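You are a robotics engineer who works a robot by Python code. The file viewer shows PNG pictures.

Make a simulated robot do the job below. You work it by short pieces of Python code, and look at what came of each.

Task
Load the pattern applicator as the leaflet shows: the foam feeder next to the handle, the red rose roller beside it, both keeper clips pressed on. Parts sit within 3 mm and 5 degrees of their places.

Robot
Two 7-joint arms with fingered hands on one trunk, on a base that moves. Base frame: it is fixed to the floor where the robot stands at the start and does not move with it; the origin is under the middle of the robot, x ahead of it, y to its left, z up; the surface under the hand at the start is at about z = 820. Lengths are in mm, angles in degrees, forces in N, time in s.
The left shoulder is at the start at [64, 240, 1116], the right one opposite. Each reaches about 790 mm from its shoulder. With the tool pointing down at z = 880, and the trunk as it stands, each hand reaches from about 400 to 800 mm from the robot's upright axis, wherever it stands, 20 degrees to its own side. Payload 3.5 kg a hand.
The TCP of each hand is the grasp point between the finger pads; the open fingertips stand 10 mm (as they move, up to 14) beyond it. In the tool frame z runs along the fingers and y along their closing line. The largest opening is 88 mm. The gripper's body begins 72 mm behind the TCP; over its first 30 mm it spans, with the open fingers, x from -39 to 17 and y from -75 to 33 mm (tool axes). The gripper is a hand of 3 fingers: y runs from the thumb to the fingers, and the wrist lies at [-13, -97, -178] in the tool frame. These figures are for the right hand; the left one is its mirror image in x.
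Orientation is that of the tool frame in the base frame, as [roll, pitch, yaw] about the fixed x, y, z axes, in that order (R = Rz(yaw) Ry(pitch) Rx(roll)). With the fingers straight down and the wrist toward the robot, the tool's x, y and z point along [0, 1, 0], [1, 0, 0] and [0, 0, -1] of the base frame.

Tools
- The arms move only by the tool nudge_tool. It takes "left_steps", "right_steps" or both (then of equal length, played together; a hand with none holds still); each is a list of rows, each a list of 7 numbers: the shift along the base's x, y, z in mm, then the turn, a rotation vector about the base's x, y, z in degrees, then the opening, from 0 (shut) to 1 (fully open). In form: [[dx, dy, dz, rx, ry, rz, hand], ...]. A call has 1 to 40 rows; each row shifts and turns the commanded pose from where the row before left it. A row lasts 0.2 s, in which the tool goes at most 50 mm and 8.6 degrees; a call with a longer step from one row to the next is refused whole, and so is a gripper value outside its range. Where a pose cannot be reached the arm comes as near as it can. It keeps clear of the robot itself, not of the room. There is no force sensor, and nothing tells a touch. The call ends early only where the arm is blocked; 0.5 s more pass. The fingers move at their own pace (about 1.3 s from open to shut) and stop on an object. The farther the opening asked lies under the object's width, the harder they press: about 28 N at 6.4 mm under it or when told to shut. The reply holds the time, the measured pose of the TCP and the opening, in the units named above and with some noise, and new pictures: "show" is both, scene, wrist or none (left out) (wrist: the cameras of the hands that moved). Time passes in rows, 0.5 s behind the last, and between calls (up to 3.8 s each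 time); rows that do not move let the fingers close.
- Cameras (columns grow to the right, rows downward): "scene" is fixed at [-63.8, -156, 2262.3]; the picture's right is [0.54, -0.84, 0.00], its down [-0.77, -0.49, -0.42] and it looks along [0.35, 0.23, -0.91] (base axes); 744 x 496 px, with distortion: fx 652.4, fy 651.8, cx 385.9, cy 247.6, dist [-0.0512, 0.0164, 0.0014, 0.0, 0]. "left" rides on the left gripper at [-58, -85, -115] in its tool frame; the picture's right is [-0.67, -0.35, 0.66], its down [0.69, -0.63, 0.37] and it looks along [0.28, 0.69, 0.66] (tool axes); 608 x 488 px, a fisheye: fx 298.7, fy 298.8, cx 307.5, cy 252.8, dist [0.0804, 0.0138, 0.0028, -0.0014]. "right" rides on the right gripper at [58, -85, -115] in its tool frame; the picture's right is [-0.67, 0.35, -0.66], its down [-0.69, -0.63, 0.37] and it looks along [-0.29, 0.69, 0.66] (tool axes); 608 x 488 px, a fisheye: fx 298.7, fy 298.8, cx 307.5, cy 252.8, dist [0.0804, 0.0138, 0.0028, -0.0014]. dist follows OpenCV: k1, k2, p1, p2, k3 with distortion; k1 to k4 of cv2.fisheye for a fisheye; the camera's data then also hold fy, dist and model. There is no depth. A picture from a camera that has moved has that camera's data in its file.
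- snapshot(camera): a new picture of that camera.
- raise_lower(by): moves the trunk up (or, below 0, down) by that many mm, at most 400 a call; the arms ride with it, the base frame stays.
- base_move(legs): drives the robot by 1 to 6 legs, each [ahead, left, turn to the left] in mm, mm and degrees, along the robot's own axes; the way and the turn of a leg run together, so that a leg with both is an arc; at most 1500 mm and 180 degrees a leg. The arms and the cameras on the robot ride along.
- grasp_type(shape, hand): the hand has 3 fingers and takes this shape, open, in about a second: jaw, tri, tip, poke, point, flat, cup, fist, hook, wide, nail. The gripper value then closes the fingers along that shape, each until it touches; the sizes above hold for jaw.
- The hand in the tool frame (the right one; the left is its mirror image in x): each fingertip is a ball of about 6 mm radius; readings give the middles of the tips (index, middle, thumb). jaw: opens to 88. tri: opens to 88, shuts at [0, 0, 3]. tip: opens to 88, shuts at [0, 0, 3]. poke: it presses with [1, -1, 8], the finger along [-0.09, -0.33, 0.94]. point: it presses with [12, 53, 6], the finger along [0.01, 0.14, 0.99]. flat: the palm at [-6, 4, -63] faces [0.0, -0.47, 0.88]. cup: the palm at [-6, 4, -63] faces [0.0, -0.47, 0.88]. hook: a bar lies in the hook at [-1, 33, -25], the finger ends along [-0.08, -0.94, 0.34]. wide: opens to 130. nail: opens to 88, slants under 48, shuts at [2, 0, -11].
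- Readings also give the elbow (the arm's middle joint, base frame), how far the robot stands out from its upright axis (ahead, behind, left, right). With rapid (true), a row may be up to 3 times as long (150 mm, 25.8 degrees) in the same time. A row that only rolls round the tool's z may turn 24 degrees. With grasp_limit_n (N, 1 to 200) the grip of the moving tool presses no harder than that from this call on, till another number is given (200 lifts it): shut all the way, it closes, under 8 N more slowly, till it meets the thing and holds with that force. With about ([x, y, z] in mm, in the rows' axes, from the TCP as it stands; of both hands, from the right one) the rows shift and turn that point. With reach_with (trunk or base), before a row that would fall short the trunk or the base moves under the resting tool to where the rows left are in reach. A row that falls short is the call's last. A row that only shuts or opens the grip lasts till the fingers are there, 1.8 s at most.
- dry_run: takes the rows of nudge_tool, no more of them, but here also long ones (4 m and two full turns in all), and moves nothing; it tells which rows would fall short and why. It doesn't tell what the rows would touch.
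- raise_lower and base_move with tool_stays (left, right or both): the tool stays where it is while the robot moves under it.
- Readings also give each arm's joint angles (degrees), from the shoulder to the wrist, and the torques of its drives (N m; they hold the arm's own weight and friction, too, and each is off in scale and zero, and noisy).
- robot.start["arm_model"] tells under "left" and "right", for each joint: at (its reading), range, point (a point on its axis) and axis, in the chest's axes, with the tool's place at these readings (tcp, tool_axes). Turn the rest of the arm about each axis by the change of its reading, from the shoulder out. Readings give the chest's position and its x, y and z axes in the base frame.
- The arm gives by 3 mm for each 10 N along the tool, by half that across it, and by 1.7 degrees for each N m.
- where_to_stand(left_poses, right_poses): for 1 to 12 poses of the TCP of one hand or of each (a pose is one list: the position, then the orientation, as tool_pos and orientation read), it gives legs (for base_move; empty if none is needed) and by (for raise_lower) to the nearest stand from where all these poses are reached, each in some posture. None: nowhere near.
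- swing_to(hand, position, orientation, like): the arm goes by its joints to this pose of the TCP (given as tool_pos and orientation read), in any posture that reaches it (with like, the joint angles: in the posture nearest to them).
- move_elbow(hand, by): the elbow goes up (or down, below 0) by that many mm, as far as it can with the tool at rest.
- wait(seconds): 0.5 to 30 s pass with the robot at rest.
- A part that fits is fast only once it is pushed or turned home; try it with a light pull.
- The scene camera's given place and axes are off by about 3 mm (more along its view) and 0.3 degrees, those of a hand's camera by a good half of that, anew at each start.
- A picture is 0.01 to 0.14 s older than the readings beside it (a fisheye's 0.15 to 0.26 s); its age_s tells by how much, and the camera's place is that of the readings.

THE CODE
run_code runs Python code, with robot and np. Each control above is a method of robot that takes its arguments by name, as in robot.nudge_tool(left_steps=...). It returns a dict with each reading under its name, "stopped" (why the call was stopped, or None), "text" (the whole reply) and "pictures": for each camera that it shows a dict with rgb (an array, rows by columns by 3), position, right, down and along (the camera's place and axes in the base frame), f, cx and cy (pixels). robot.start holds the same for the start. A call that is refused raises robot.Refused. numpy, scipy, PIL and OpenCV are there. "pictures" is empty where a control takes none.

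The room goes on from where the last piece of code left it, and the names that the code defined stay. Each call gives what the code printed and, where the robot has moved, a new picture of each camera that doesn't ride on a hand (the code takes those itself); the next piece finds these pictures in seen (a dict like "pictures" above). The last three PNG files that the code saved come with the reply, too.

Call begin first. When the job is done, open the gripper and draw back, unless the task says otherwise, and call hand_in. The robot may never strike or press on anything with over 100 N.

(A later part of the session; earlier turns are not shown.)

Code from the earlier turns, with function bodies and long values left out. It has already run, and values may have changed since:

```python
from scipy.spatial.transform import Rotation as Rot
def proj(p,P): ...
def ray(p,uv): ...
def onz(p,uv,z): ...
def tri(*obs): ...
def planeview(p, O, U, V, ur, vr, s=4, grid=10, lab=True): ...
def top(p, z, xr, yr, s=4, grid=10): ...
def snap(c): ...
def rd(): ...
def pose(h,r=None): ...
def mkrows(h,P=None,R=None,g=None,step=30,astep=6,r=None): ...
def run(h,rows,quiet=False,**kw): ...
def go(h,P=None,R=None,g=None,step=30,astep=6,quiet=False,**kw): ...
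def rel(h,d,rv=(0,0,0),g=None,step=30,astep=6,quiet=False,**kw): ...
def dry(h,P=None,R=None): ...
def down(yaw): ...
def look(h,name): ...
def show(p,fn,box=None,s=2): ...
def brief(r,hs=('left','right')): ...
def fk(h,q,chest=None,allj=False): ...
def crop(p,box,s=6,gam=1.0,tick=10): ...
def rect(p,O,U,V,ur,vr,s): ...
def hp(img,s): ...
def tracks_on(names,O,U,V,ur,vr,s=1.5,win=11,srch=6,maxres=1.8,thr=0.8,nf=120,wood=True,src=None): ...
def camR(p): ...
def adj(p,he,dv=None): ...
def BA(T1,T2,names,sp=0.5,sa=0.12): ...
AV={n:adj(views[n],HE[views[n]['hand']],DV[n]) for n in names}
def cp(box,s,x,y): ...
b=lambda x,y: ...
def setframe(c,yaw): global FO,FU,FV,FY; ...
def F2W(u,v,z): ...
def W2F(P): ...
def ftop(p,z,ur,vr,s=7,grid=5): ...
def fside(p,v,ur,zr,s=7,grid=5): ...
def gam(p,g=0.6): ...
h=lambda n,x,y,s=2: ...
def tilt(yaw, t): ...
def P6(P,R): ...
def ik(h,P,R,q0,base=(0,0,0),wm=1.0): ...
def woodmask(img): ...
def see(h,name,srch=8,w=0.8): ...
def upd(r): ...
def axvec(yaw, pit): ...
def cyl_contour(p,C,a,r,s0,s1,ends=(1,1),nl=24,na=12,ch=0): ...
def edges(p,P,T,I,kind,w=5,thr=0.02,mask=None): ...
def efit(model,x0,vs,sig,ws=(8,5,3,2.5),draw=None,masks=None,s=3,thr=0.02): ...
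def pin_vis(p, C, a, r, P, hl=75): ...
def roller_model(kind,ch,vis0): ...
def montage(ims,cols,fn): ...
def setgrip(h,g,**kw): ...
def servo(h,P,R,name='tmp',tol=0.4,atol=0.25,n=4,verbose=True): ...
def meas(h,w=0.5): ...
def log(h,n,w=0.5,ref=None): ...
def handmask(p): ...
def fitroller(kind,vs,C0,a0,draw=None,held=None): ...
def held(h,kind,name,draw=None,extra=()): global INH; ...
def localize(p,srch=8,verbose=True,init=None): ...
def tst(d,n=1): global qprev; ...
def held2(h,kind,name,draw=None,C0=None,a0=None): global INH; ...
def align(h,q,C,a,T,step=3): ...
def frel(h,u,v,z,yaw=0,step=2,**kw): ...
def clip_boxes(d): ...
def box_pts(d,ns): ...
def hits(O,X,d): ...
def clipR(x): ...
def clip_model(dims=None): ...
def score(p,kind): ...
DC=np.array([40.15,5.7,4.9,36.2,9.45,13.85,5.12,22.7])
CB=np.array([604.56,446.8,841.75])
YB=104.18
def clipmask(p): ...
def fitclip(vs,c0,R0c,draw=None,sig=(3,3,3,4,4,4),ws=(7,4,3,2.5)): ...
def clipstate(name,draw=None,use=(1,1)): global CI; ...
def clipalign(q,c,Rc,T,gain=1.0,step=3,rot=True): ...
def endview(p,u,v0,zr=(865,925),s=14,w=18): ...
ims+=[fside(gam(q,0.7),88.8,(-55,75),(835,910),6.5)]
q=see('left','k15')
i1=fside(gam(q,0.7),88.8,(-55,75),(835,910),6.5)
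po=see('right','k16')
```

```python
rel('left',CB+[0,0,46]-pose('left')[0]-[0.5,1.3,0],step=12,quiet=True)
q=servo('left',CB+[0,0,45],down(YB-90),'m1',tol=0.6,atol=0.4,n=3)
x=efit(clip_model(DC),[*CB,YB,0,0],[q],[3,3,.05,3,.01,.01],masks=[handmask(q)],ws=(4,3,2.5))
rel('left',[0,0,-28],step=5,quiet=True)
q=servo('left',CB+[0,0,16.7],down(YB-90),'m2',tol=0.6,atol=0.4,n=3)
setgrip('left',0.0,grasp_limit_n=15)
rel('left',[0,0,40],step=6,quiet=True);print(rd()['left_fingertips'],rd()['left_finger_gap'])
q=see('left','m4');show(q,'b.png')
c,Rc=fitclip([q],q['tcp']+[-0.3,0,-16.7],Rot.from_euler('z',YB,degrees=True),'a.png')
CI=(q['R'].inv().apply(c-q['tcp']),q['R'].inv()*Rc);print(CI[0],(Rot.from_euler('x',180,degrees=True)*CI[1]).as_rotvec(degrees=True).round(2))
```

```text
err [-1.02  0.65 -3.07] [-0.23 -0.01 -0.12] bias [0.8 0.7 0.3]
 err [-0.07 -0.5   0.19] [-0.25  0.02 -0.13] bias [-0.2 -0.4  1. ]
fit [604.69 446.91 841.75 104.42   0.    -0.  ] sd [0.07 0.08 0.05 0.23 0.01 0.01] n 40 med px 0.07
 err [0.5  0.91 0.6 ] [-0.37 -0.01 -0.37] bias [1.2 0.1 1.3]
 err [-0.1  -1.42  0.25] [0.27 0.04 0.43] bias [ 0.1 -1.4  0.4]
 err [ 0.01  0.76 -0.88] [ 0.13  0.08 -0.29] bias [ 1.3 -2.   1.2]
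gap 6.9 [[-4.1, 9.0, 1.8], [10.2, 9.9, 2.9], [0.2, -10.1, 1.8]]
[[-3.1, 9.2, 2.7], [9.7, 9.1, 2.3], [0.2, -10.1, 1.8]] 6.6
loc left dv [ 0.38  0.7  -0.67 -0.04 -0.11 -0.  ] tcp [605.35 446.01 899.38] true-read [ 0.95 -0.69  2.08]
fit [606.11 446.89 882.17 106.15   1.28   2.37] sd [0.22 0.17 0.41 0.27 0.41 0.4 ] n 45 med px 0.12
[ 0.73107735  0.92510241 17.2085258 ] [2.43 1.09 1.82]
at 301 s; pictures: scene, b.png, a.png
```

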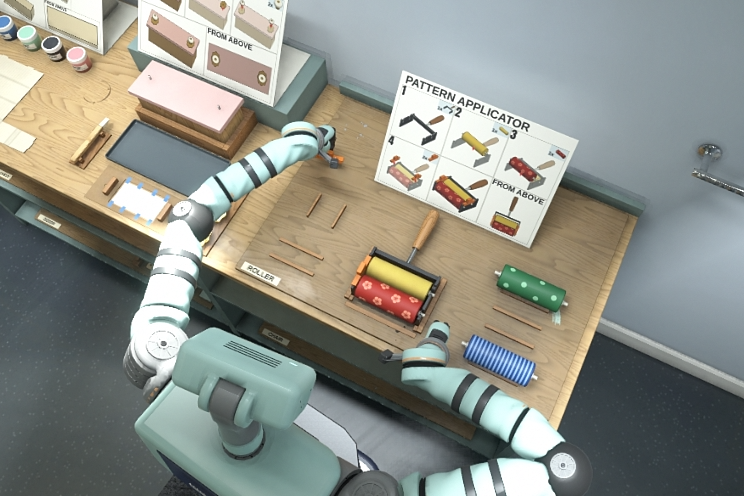

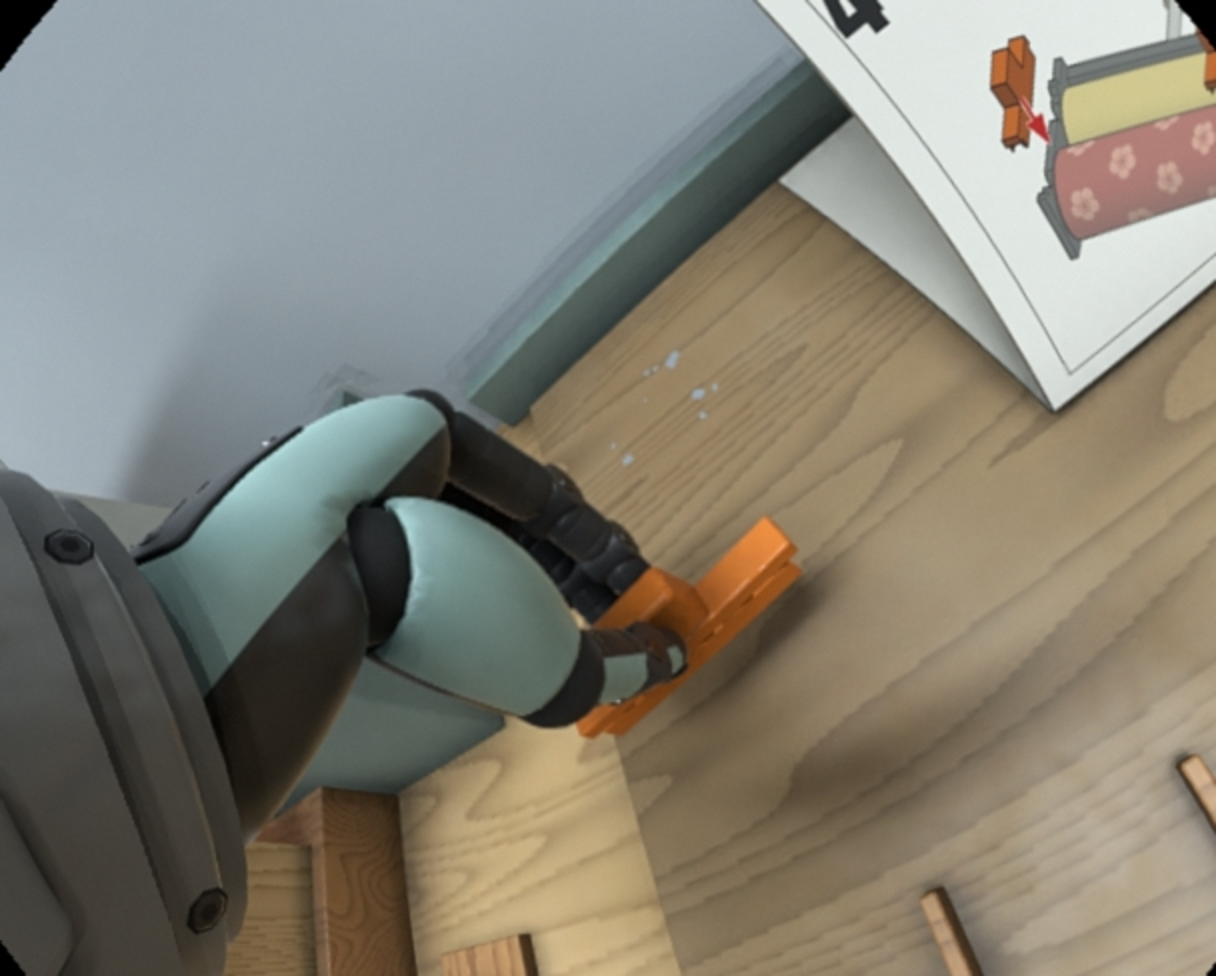

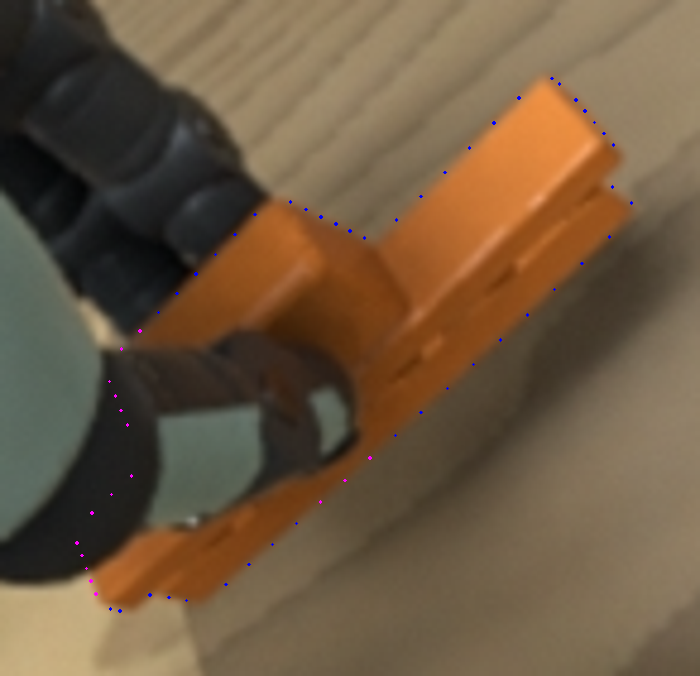

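```python
rel('left',[0,0,70],step=15,quiet=True)
go('left',F2W(10,120,975),down(-83.8),step=15,astep=4,quiet=True)
dry('left',F2W(0,-83.3,950),down(-83.8))
go('left',F2W(0,-83.3,950),down(-83.8),step=12)
dry('left',F2W(0,-83.3,890),down(-83.8))
q,po,c,Rc=clipstate('m5','a.png')
montage([show(q,None,s=1.4),show(po,None,s=1.4)],2,'b.png')
```

```text
every row is in reach
left fingertips at the last pose, as now bent (base frame): [[406.0, 31.0, 949.0], [422.0, 31.0, 949.0], [411.0, 50.0, 949.0]]
left joints allow a turn about the tool's z of: [60.0, -140.0]
left [410.6, 38.9, 950.5] [-180.0, -0.2, 6.2] gap 5.6 q [83.3, 24.9, -52.2, 78.8, 107.9, -82.1, 3.8] elb [263.1, 379.3, 1067.3]
every row is in reach
left fingertips at the last pose, as now bent (base frame): [[407.0, 30.0, 888.0], [422.0, 32.0, 888.0], [410.0, 49.0, 889.0]]
loc left dv [ 0.47 -2.    0.58  0.12  0.03  0.19] tcp [413.22  39.7  952.14] true-read [2.72 0.8  1.64]
loc right dv [ 0.13 -0.39  0.28 -0.01  0.    0.1 ] tcp [312.6  -31.69 945.69] true-read [-0.6  -0.99  1.09]
fit [414.24  39.36 935.03   6.99  -0.49   2.05] sd [0.07 0.08 0.17 0.16 0.34 0.29] n 118 med px 0.40
clip [  3.76 -83.34 935.03] yaw,pitch,roll [ 0.79 -0.49  2.05] skirt ends [ 39.83 -82.51 925.95] [-32.16 -83.5  925.33] | in hand [ 0.95  0.49 17.11] [ 1.94 -0.41  0.7 ] tcp [  2.79 -82.89 952.14]
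at 313 s; pictures: scene, a.png, b.png
```

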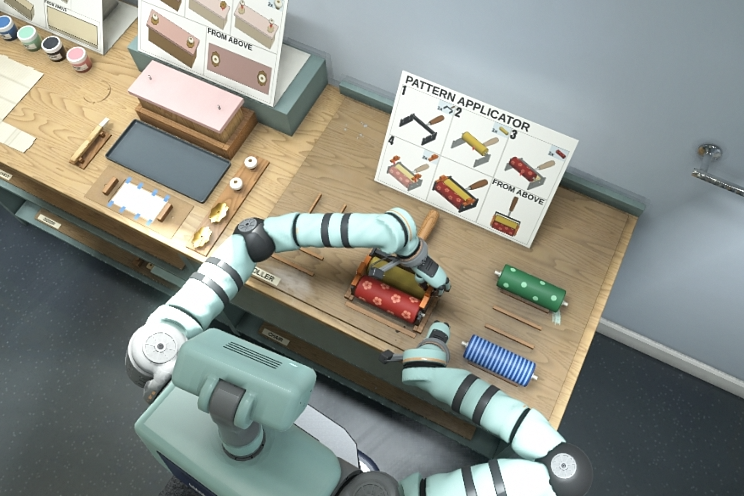

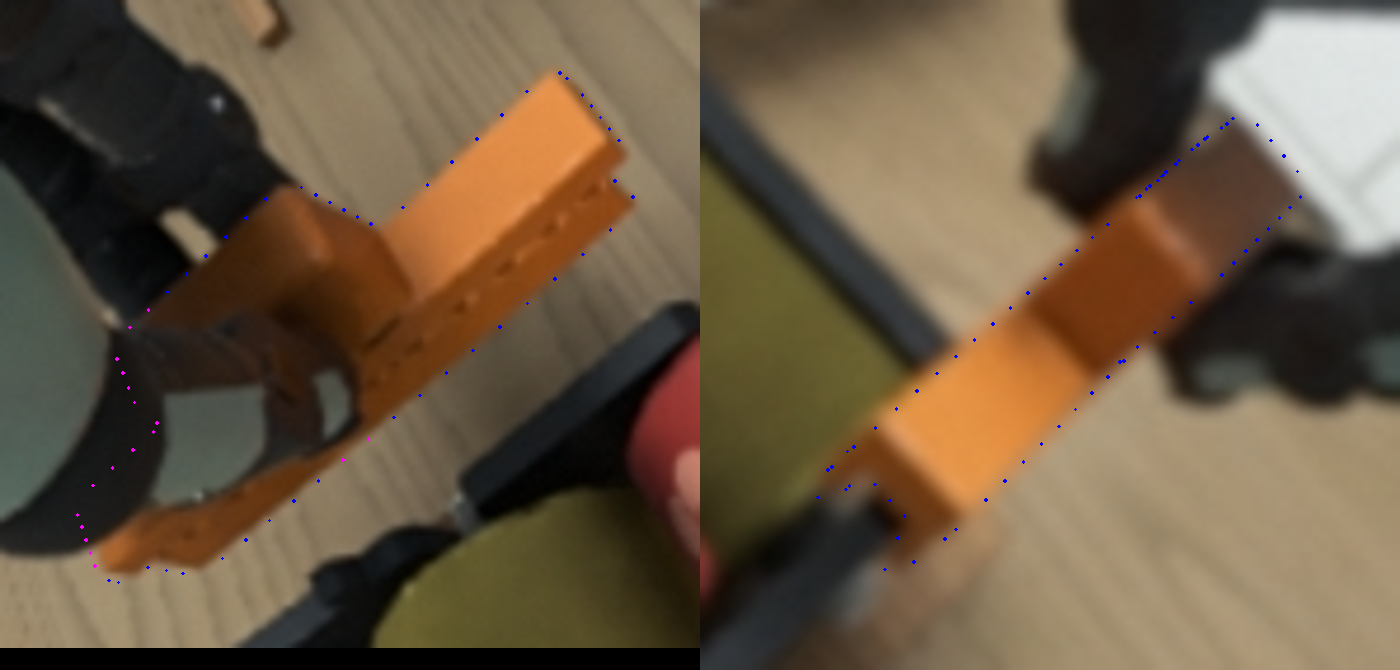

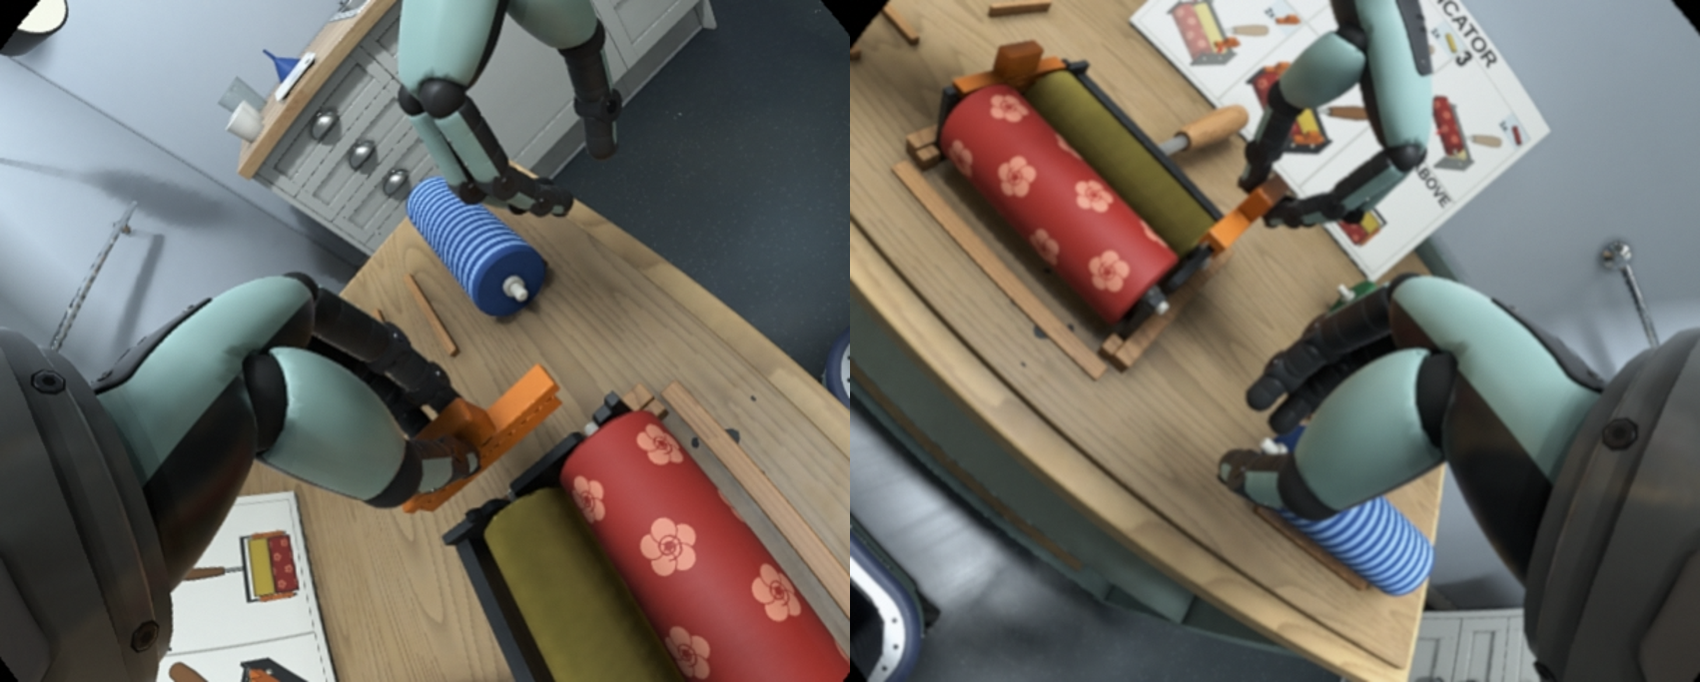

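```python
clipalign(q,c,Rc,F2W(0.7,-83.3,898),gain=0.9,step=6)
q,po,c,Rc=clipstate('m6')
d=np.array([0.7,-83.3,894])-W2F(c);frel('left',*d,step=1.5)
q,po,c,Rc=clipstate('m7','a.png')
montage([fside(gam(q,0.7),-77.6,(-55,75),(865,915),8),endview(gam(po,0.7),-36.2,-83,(865,915),8),ftop(gam(q,0.7),882.1,(-55,75),(-101,-65),4),ftop(gam(po,0.7),882.1,(-55,75),(-101,-65),4)],2,'b.png')
```

```text
move [ -2.97   0.28 -37.05] [-1.88  0.23 -0.72]
loc left dv [ 0.12 -1.04  0.55  0.17  0.11  0.01] tcp [410.41  41.83 915.09] true-read [1.31 1.53 0.49]
loc right dv [ 0.15 -0.74  0.34 -0.01  0.01  0.14] tcp [312.64 -31.97 945.73] true-read [-0.56 -1.27  1.23]
fit [411.17  39.99 897.16   8.22  -0.05  -1.82] sd [0.08 0.06 0.12 0.13 0.23 0.28] n 135 med px 0.28
clip [  0.78 -82.37 897.16] yaw,pitch,roll [ 2.02 -0.05 -1.82] skirt ends [ 36.78 -81.4  887.79] [-35.18 -83.94 887.73] | in hand [ 0.72  1.45 17.97] [-0.39 -0.56  2.42] tcp [  0.22 -80.47 915.09]
loc left dv [-0.24 -1.59 -0.05  0.11  0.05  0.18] tcp [409.85  39.75 911.65] true-read [ 0.75  1.45 -0.25]
loc right dv [ 0.14 -0.38  0.2  -0.01 -0.01  0.11] tcp [312.64 -31.69 945.63] true-read [-0.56 -0.99  1.03]
fit [410.62  38.23 894.16   7.82  -0.39  -1.67] sd [0.08 0.06 0.12 0.14 0.22 0.24] n 146 med px 0.35
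clip [  0.04 -84.06 894.16] yaw,pitch,roll [ 1.62 -0.39 -1.67] skirt ends [ 36.1  -83.32 885.01] [-35.87 -85.36 884.52] | in hand [ 0.75  1.16 17.52] [-0.26 -0.89  2.01] tcp [ -0.56 -82.47 911.65]
at 318 s; pictures: scene, a.png, b.png
```

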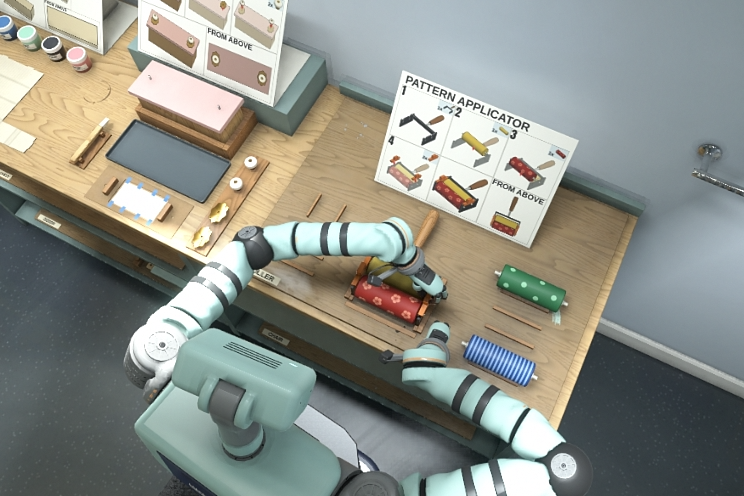

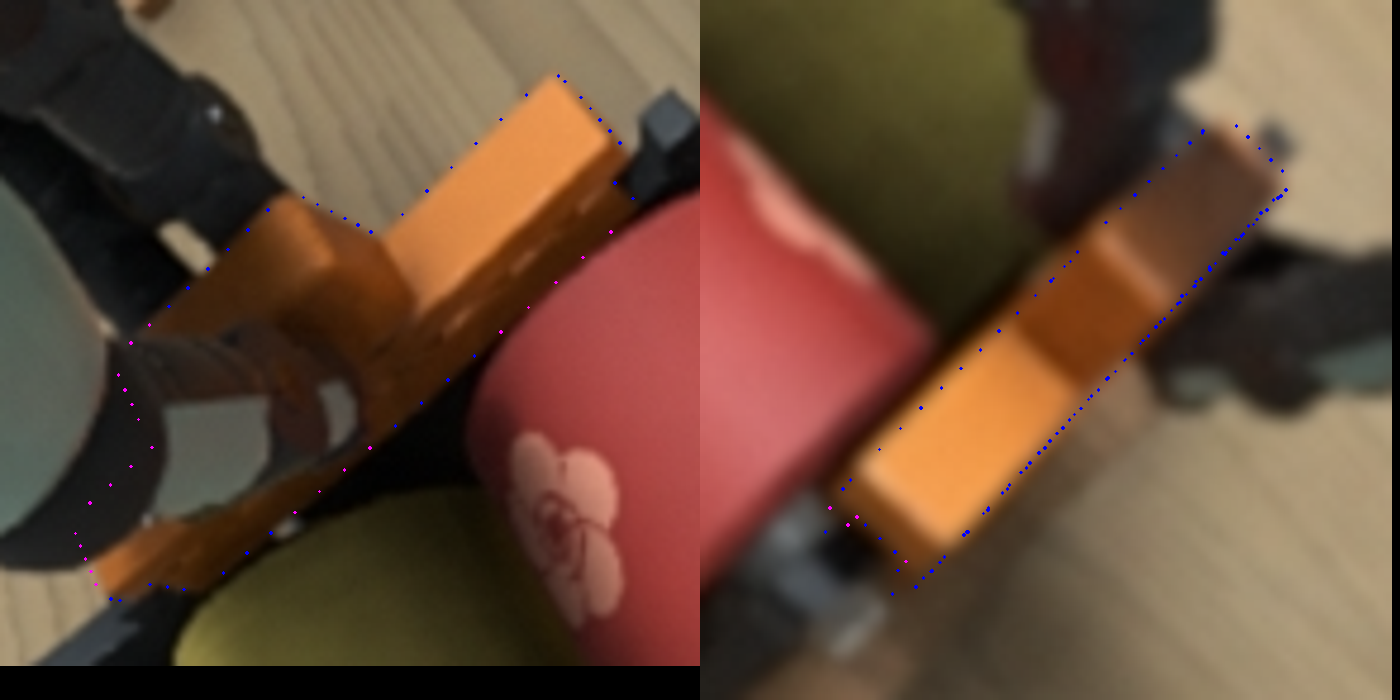

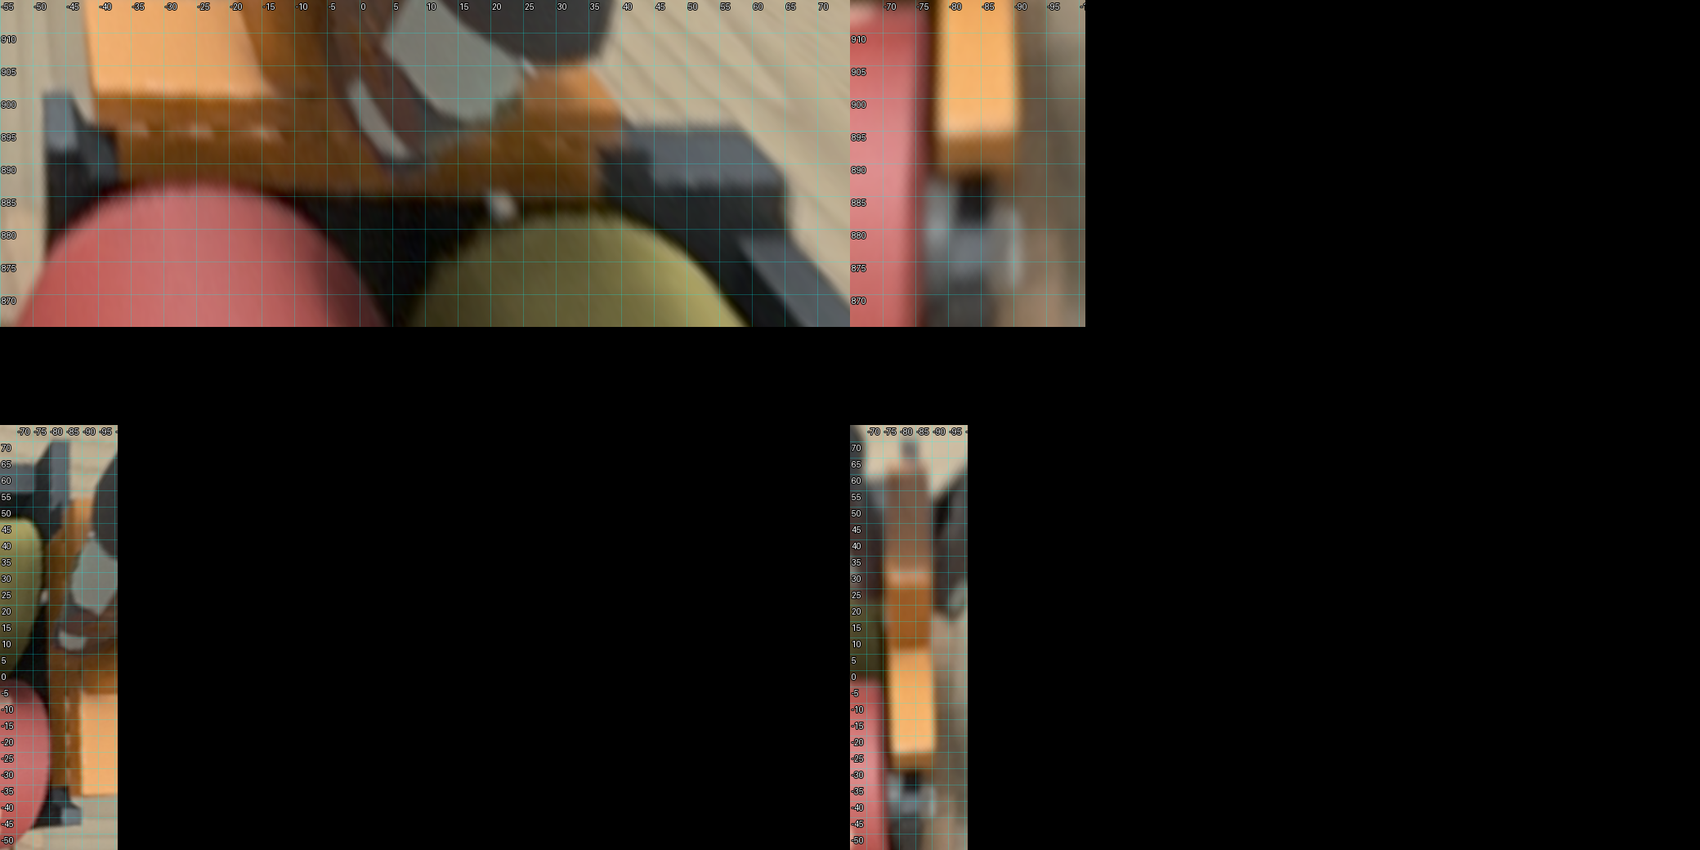

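```python
rel('left',0.5*FU+0.55*FV,0.8*FU+np.array([0,0,-1.3]),step=1,astep=0.7,quiet=True)
q,po,c,Rc=clipstate('m8','a.png')
montage([ftop(gam(po,0.7),c[2]+4.9,(-55,75),(-101,-65),7),ftop(gam(po,0.7),882.1,(-55,75),(-101,-65),7),ftop(gam(q,0.7),c[2]-9.4,(-55,75),(-101,-65),7),ftop(gam(q,0.7),882.1,(-55,75),(-101,-65),7)],4,'b.png')
```

```text
loc left dv [-0.38 -1.12  0.43  0.1   0.01  0.15] tcp [410.79  40.58 911.68] true-read [ 1.49  2.48 -0.12]
loc right dv [ 0.13 -0.51  0.37 -0.01  0.01  0.12] tcp [312.59 -31.8  945.76] true-read [-0.61 -1.1   1.26]
fit [411.62  39.34 894.22   5.65  -0.81  -0.97] sd [0.08 0.05 0.11 0.15 0.22 0.28] n 148 med px 0.36
clip [  1.16 -83.07 894.22] yaw,pitch,roll [-0.55 -0.81 -0.97] skirt ends [ 37.28 -83.58 885.34] [-34.71 -82.89 884.32] | in hand [ 0.89  1.05 17.47] [-0.14 -1.36  1.24] tcp [  0.47 -81.75 911.68]
at 320 s; pictures: scene, a.png, b.png
```

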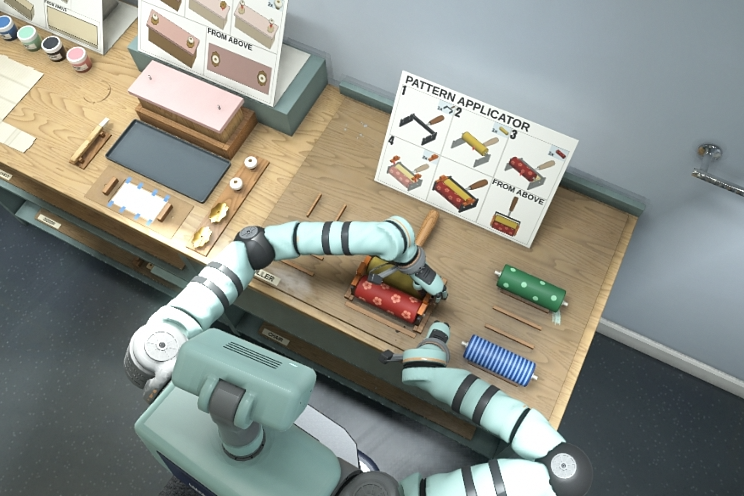

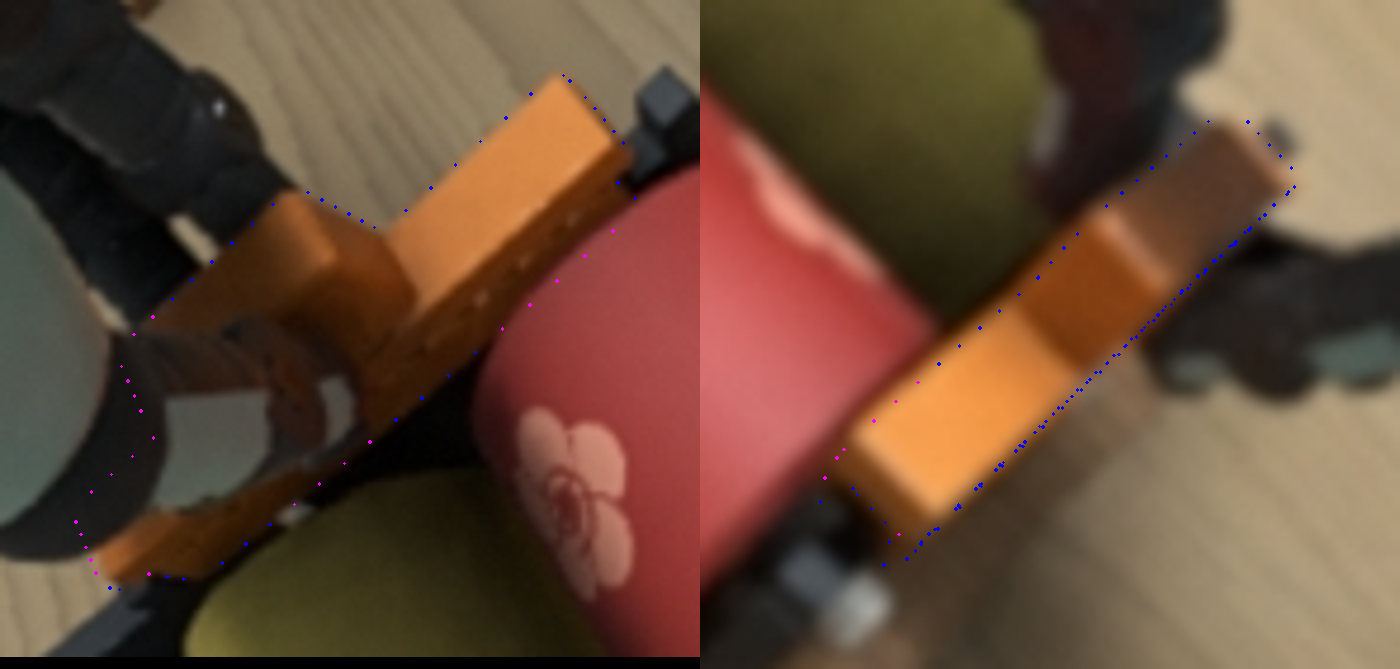

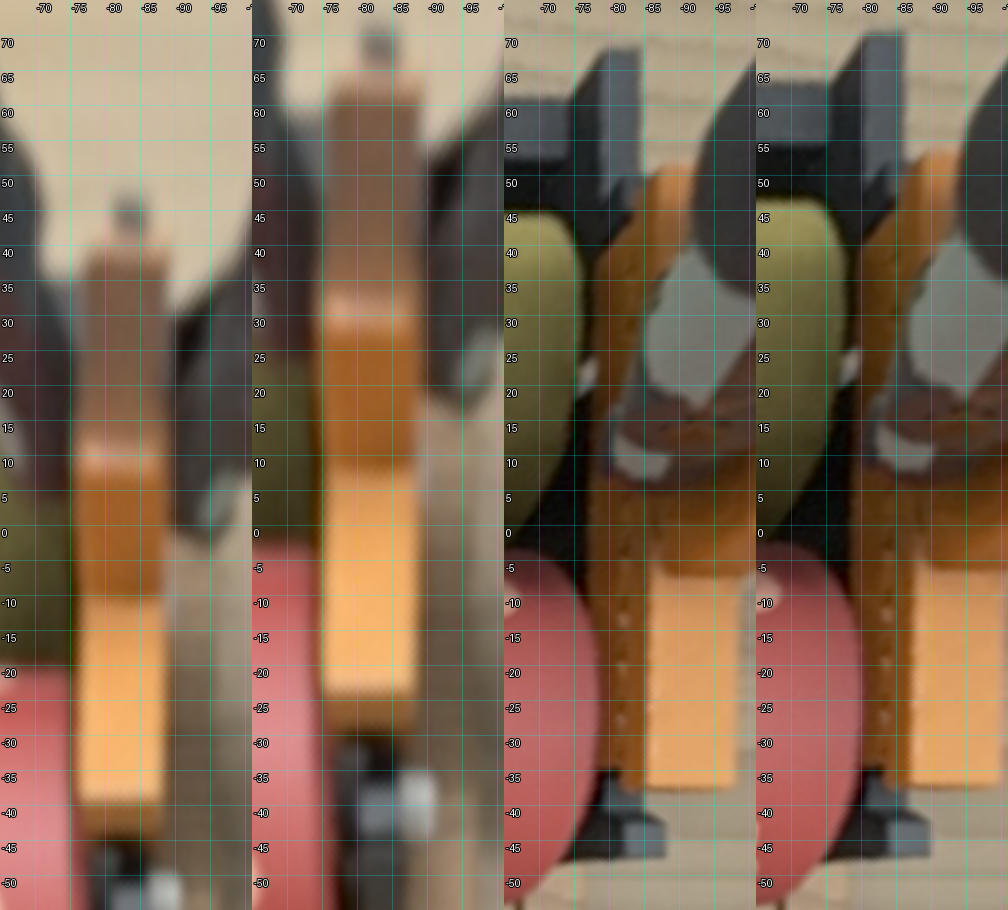

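```python
frel('left',-0.5,-0.35,-1.5,0.6,step=1)
q,po,c,Rc=clipstate('m9');print(rd()['left_joint torques'])
ims=[]
for k,zt_ in enumerate([888.5,885.3]):
    d=np.array([0.7,-83.3,zt_])-W2F(c);frel('left',0.6*d[0],0.6*d[1],d[2],step=1)
    q,po,c,Rc=clipstate('m10_%d'%k);print(rd()['left_joint torques'])
    ims+=[fside(gam(q,0.7),-77.6,(-55,60),(865,915),8),endview(gam(po,0.7),-36.2,-83,(865,915),8)]
    if c[2]>zt_+1.5: print('halt');break
montage(ims,2,'b.png')
```

```text
loc left dv [-1.04 -2.27  0.67  0.18  0.01  0.26] tcp [409.95  40.11 909.61] true-read [0.95 1.51 0.21]
loc right dv [ 0.12 -0.56  0.13 -0.   -0.01  0.12] tcp [312.64 -31.82 945.55] true-read [-0.56 -1.12  1.05]
fit [410.78  38.91 892.14   6.31  -0.73  -1.17] sd [0.08 0.05 0.12 0.15 0.23 0.29] n 144 med px 0.31
clip [  0.27 -83.4  892.14] yaw,pitch,roll [ 0.11 -0.73 -1.17] skirt ends [ 36.39 -83.52 883.21] [-35.61 -83.67 882.28] | in hand [ 0.89  1.05 17.47] [-0.45 -1.33  1.37] tcp [ -0.42 -82.12 909.61]
[15.24, 2.41, 5.48, 2.64, 0.14, 0.27, -0.01]
loc left dv [ 0.4  -1.54  0.12  0.04  0.16  0.1 ] tcp [410.48  40.07 908.5 ] true-read [1.08 1.07 0.6 ]
loc right dv [ 0.1  -0.64  0.12 -0.   -0.01  0.14] tcp [312.45 -31.87 945.66] true-read [-0.55 -1.17  1.06]
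fit [411.59  36.72 891.37   9.5   -1.32  -5.46] sd [0.11 0.06 0.18 0.15 0.27 0.45] n 143 med px 0.52
clip [  0.85 -85.67 891.37] yaw,pitch,roll [ 3.3  -1.32 -5.46] skirt ends [ 37.04 -84.48 882.84] [-34.82 -88.63 881.19] | in hand [ 0.99  3.17 17.18] [-4.56 -2.12  4.46] tcp [  0.1  -82.22 908.5 ]
[13.47, 2.37, 4.18, 1.98, 0.0, -0.14, -0.08]
halt
at 324 s; pictures: scene, b.png
```

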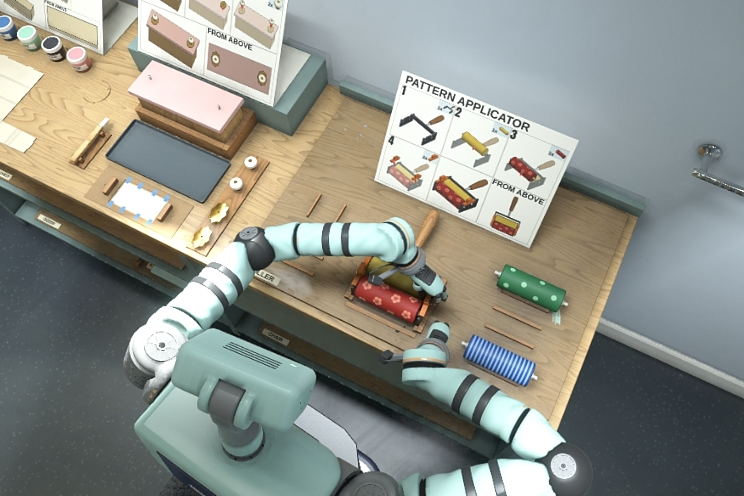

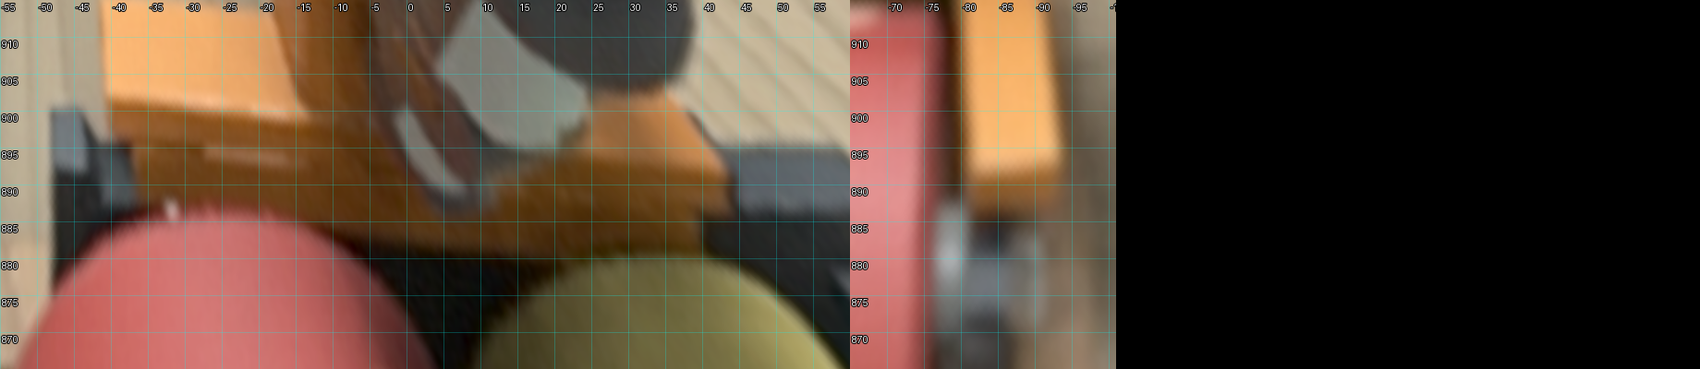

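```python
frel('left',0,0,6,step=1.5)
q,po,c,Rc=clipstate('m11')
q,po,c,Rc=clipstate('m12','a.png');print(rd()['left_fingertips'])
montage([ftop(gam(po,0.7),c[2]+4.9,(-55,75),(-101,-65),7),ftop(gam(po,0.7),882.1,(-55,75),(-101,-65),7),ftop(gam(AV['m9o'],0.7),897,(-55,75),(-101,-65),7),ftop(gam(AV['k16'],0.7),882.1,(-55,75),(-101,-65),7),ftop(gam(AV['m5o'],0.7),882.1,(-55,75),(-101,-65),7),ftop(gam(AV['m5'],0.7),882.1,(-55,75),(-101,-65),7)],6,'b.png')
```

```text
loc left dv [ 0.05 -1.03  1.4   0.15  0.08  0.2 ] tcp [410.3   40.73 911.91] true-read [1.9  1.53 1.51]
loc right dv [ 0.08 -0.6   0.11 -0.   -0.01  0.13] tcp [312.6  -31.94 945.63] true-read [-0.6  -1.14  1.03]
fit [410.81  39.29 894.     5.86   0.6   -0.04] sd [0.07 0.05 0.12 0.13 0.2  0.3 ] n 129 med px 0.30
clip [  0.34 -83.03 894.  ] yaw,pitch,roll [-0.34  0.6  -0.04] skirt ends [ 36.24 -83.25 884.22] [-35.75 -82.83 884.98] | in hand [ 0.57  1.23 17.93] [ 0.73 -0.    0.94] tcp [ -0.   -81.54 911.91]
loc left dv [ 0.05 -1.03  1.39  0.17  0.06  0.2 ] tcp [410.34  40.77 911.79] true-read [1.94 1.47 1.39]
loc right dv [ 0.09 -0.43  0.29 -0.01  0.    0.11] tcp [312.57 -31.81 945.7 ] true-read [-0.63 -1.01  1.1 ]
fit [410.83  39.35 893.93   5.94   0.52  -0.17] sd [0.07 0.05 0.12 0.13 0.22 0.28] n 146 med px 0.31
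clip [  0.37 -82.98 893.93] yaw,pitch,roll [-0.26  0.52 -0.17] skirt ends [ 36.28 -83.17 884.2 ] [-35.72 -82.84 884.86] | in hand [ 0.55  1.22 17.87] [ 0.59 -0.07  1.01] tcp [  0.04 -81.51 911.79]
[[-4.3, 8.6, 3.5], [7.6, 9.4, 2.6], [-0.4, -9.8, 2.5]]
at 327 s; pictures: scene, a.png, b.png
```

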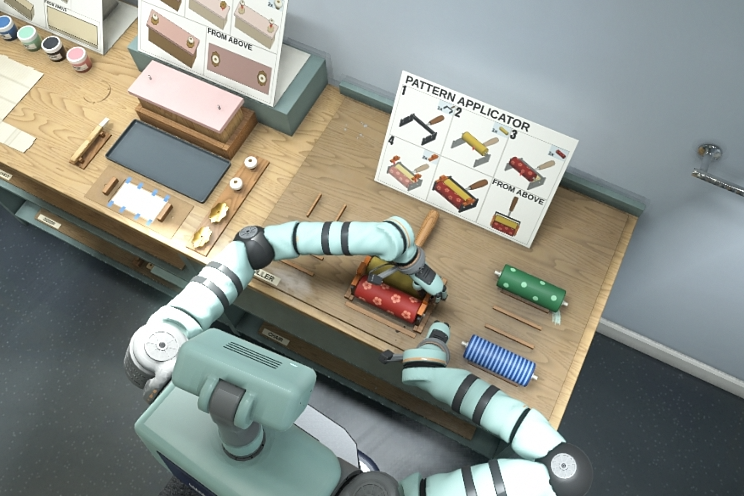

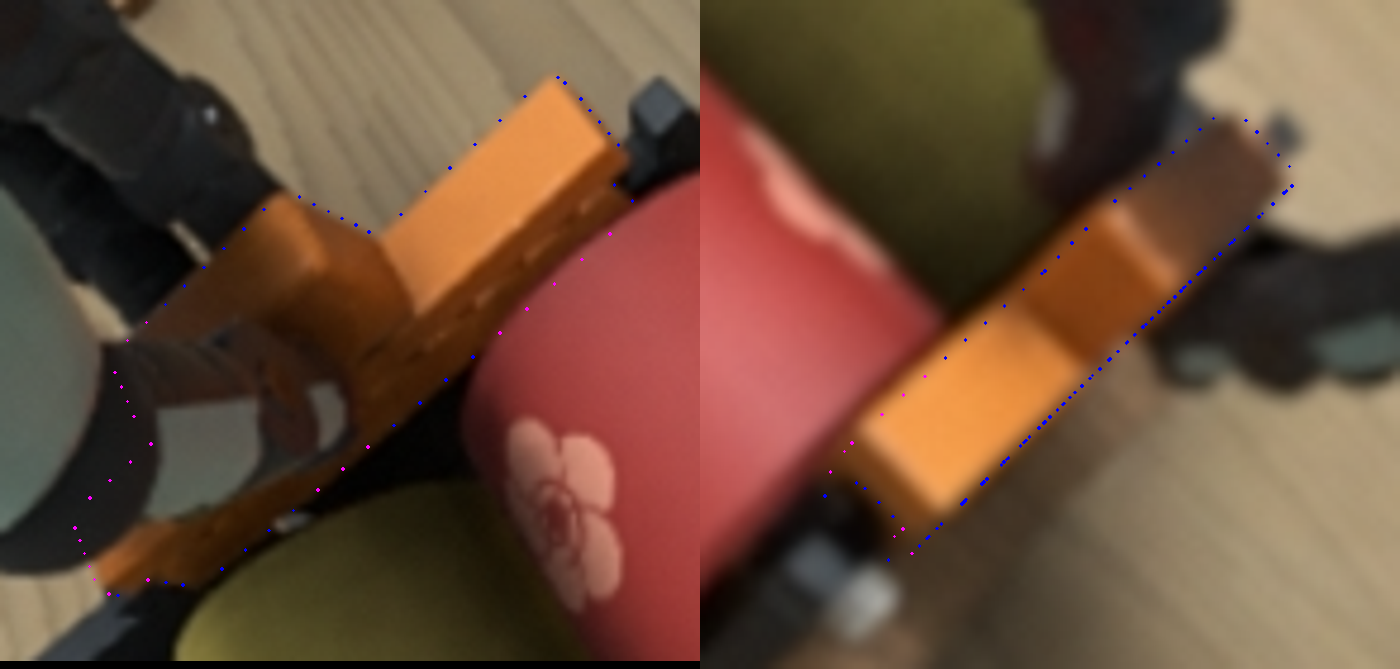

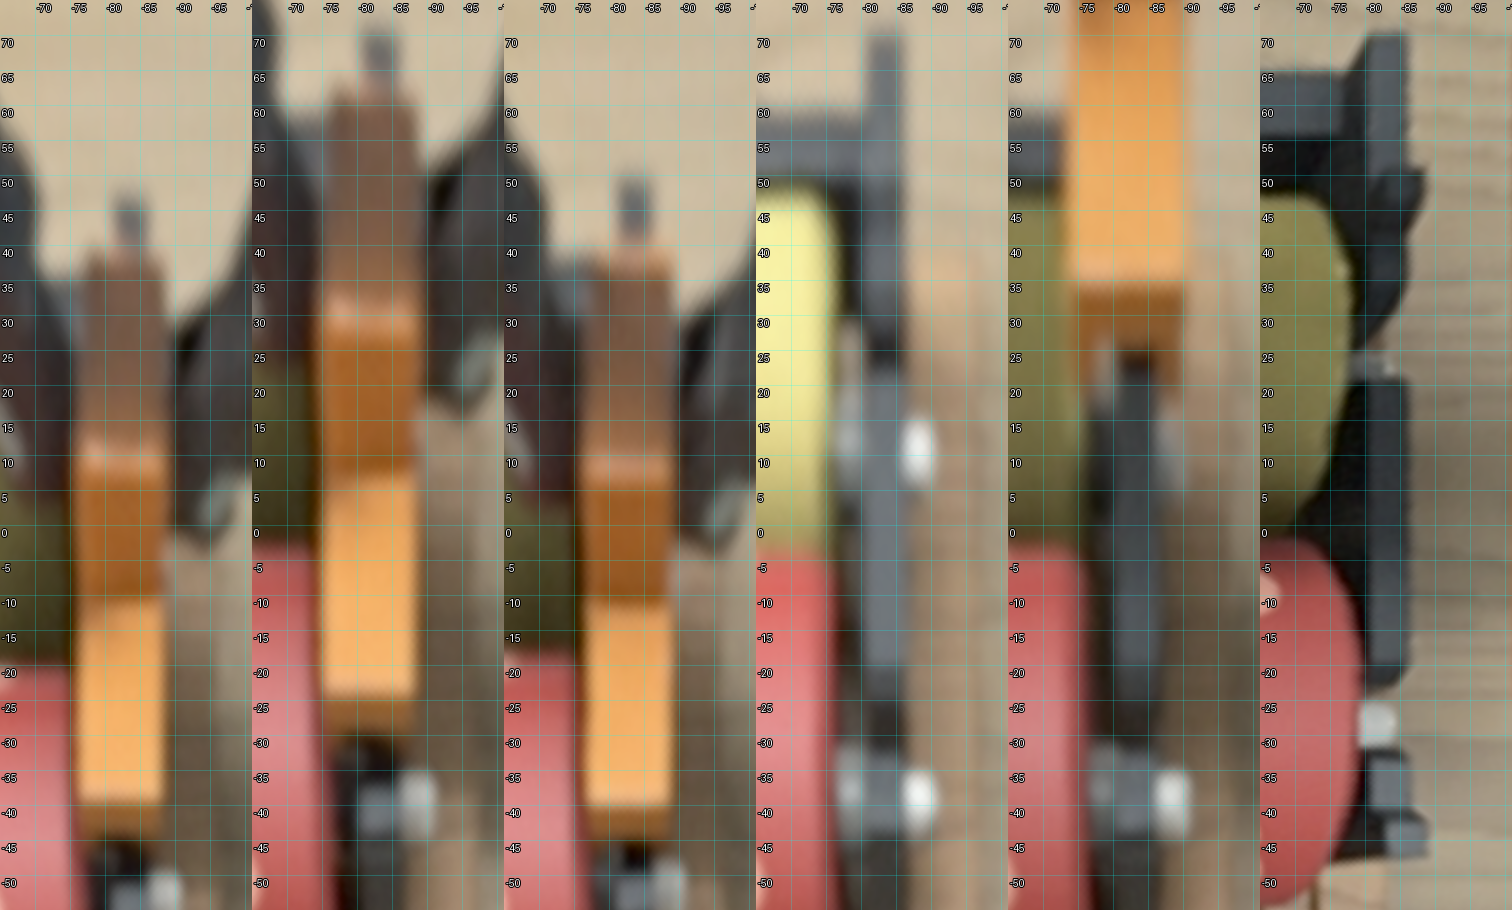

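```python
montage([crop(AV['m4'],(485,10,545,85),10,0.8,0),crop(AV['c4'],(560,10,608,85),10,0.8,0),endview(gam(AV['m5o'],0.8),3.76-36.2,-83.5,(915,945),24,12),endview(gam(AV['k5o'],0.8),1.08-36.2,86,(918,948),24,12)],4,'a.png')
```

```text
at 327 s; pictures: a.png
```

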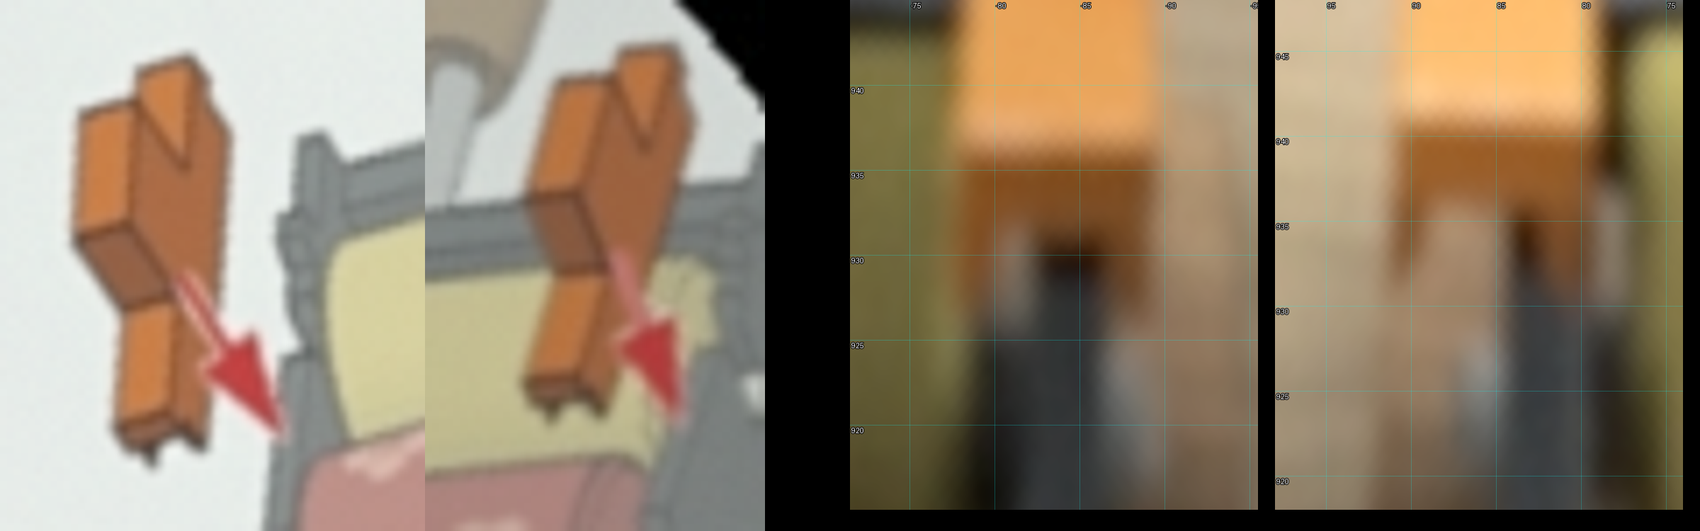

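```python
ims=[]
import io,contextlib
def qclip(name):
    b=io.StringIO()
    with contextlib.redirect_stdout(b): o=clipstate(name)
    print(b.getvalue().strip().split('\n')[-1],rd()['left_joint torques'][0]);return o
ref=CI[1]
for k in range(5):
    d=np.array([0.7,-83.0,0])-W2F(c);frel('left',0.4*d[0],0.4*d[1],-1.2,step=0.6)
    q,po,c,Rc=qclip('m13_%d'%k)
    ims+=[fside(gam(q,0.7),-77.6,(-55,60),(870,910),6),endview(gam(po,0.7),-36.2,-83,(870,910),6)]
    if np.degrees((CI[1]*ref.inv()).magnitude())>2.6: print('halt');break
montage(ims,2,'b.png')
```

```text
clip [  0.05 -83.23 893.33] yaw,pitch,roll [-0.84  0.44  0.34] skirt ends [ 35.97 -83.7  883.65] [-36.02 -82.64 884.21] | in hand [ 0.47  1.03 17.72] [ 1.08 -0.13  0.46] tcp [ -0.21 -81.96 911.03] 15.34
clip [  0.53 -83.7  892.5 ] yaw,pitch,roll [-0.01  0.4  -0.39] skirt ends [ 36.46 -83.77 882.85] [-35.53 -83.76 883.35] | in hand [ 0.29  1.31 17.91] [ 0.31 -0.18  1.27] tcp [  0.45 -82.17 910.39] 15.24
clip [  0.52 -83.25 891.4 ] yaw,pitch,roll [ 0.2   0.   -0.49] skirt ends [ 36.52 -83.21 882.  ] [-35.48 -83.45 882.01] | in hand [ 0.26  1.18 17.62] [ 0.21 -0.57  1.47] tcp [  0.46 -81.85 909.01] 15.1
clip [  0.38 -83.22 890.26] yaw,pitch,roll [ 0.08  0.37 -0.83] skirt ends [ 36.31 -83.31 880.62] [-35.68 -83.41 881.09] | in hand [ 0.19  1.26 17.6 ] [-0.12 -0.21  1.36] tcp [  0.4  -81.75 907.84] 15.26
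clip [  0.75 -83.86 889.01] yaw,pitch,roll [-0.04  0.06 -0.96] skirt ends [ 36.74 -84.04 879.57] [-35.26 -83.99 879.65] | in hand [ 0.39  1.46 17.77] [-0.15 -0.52  1.27] tcp [  0.58 -82.14 906.76] 15.15
at 336 s; pictures: scene, b.png
```

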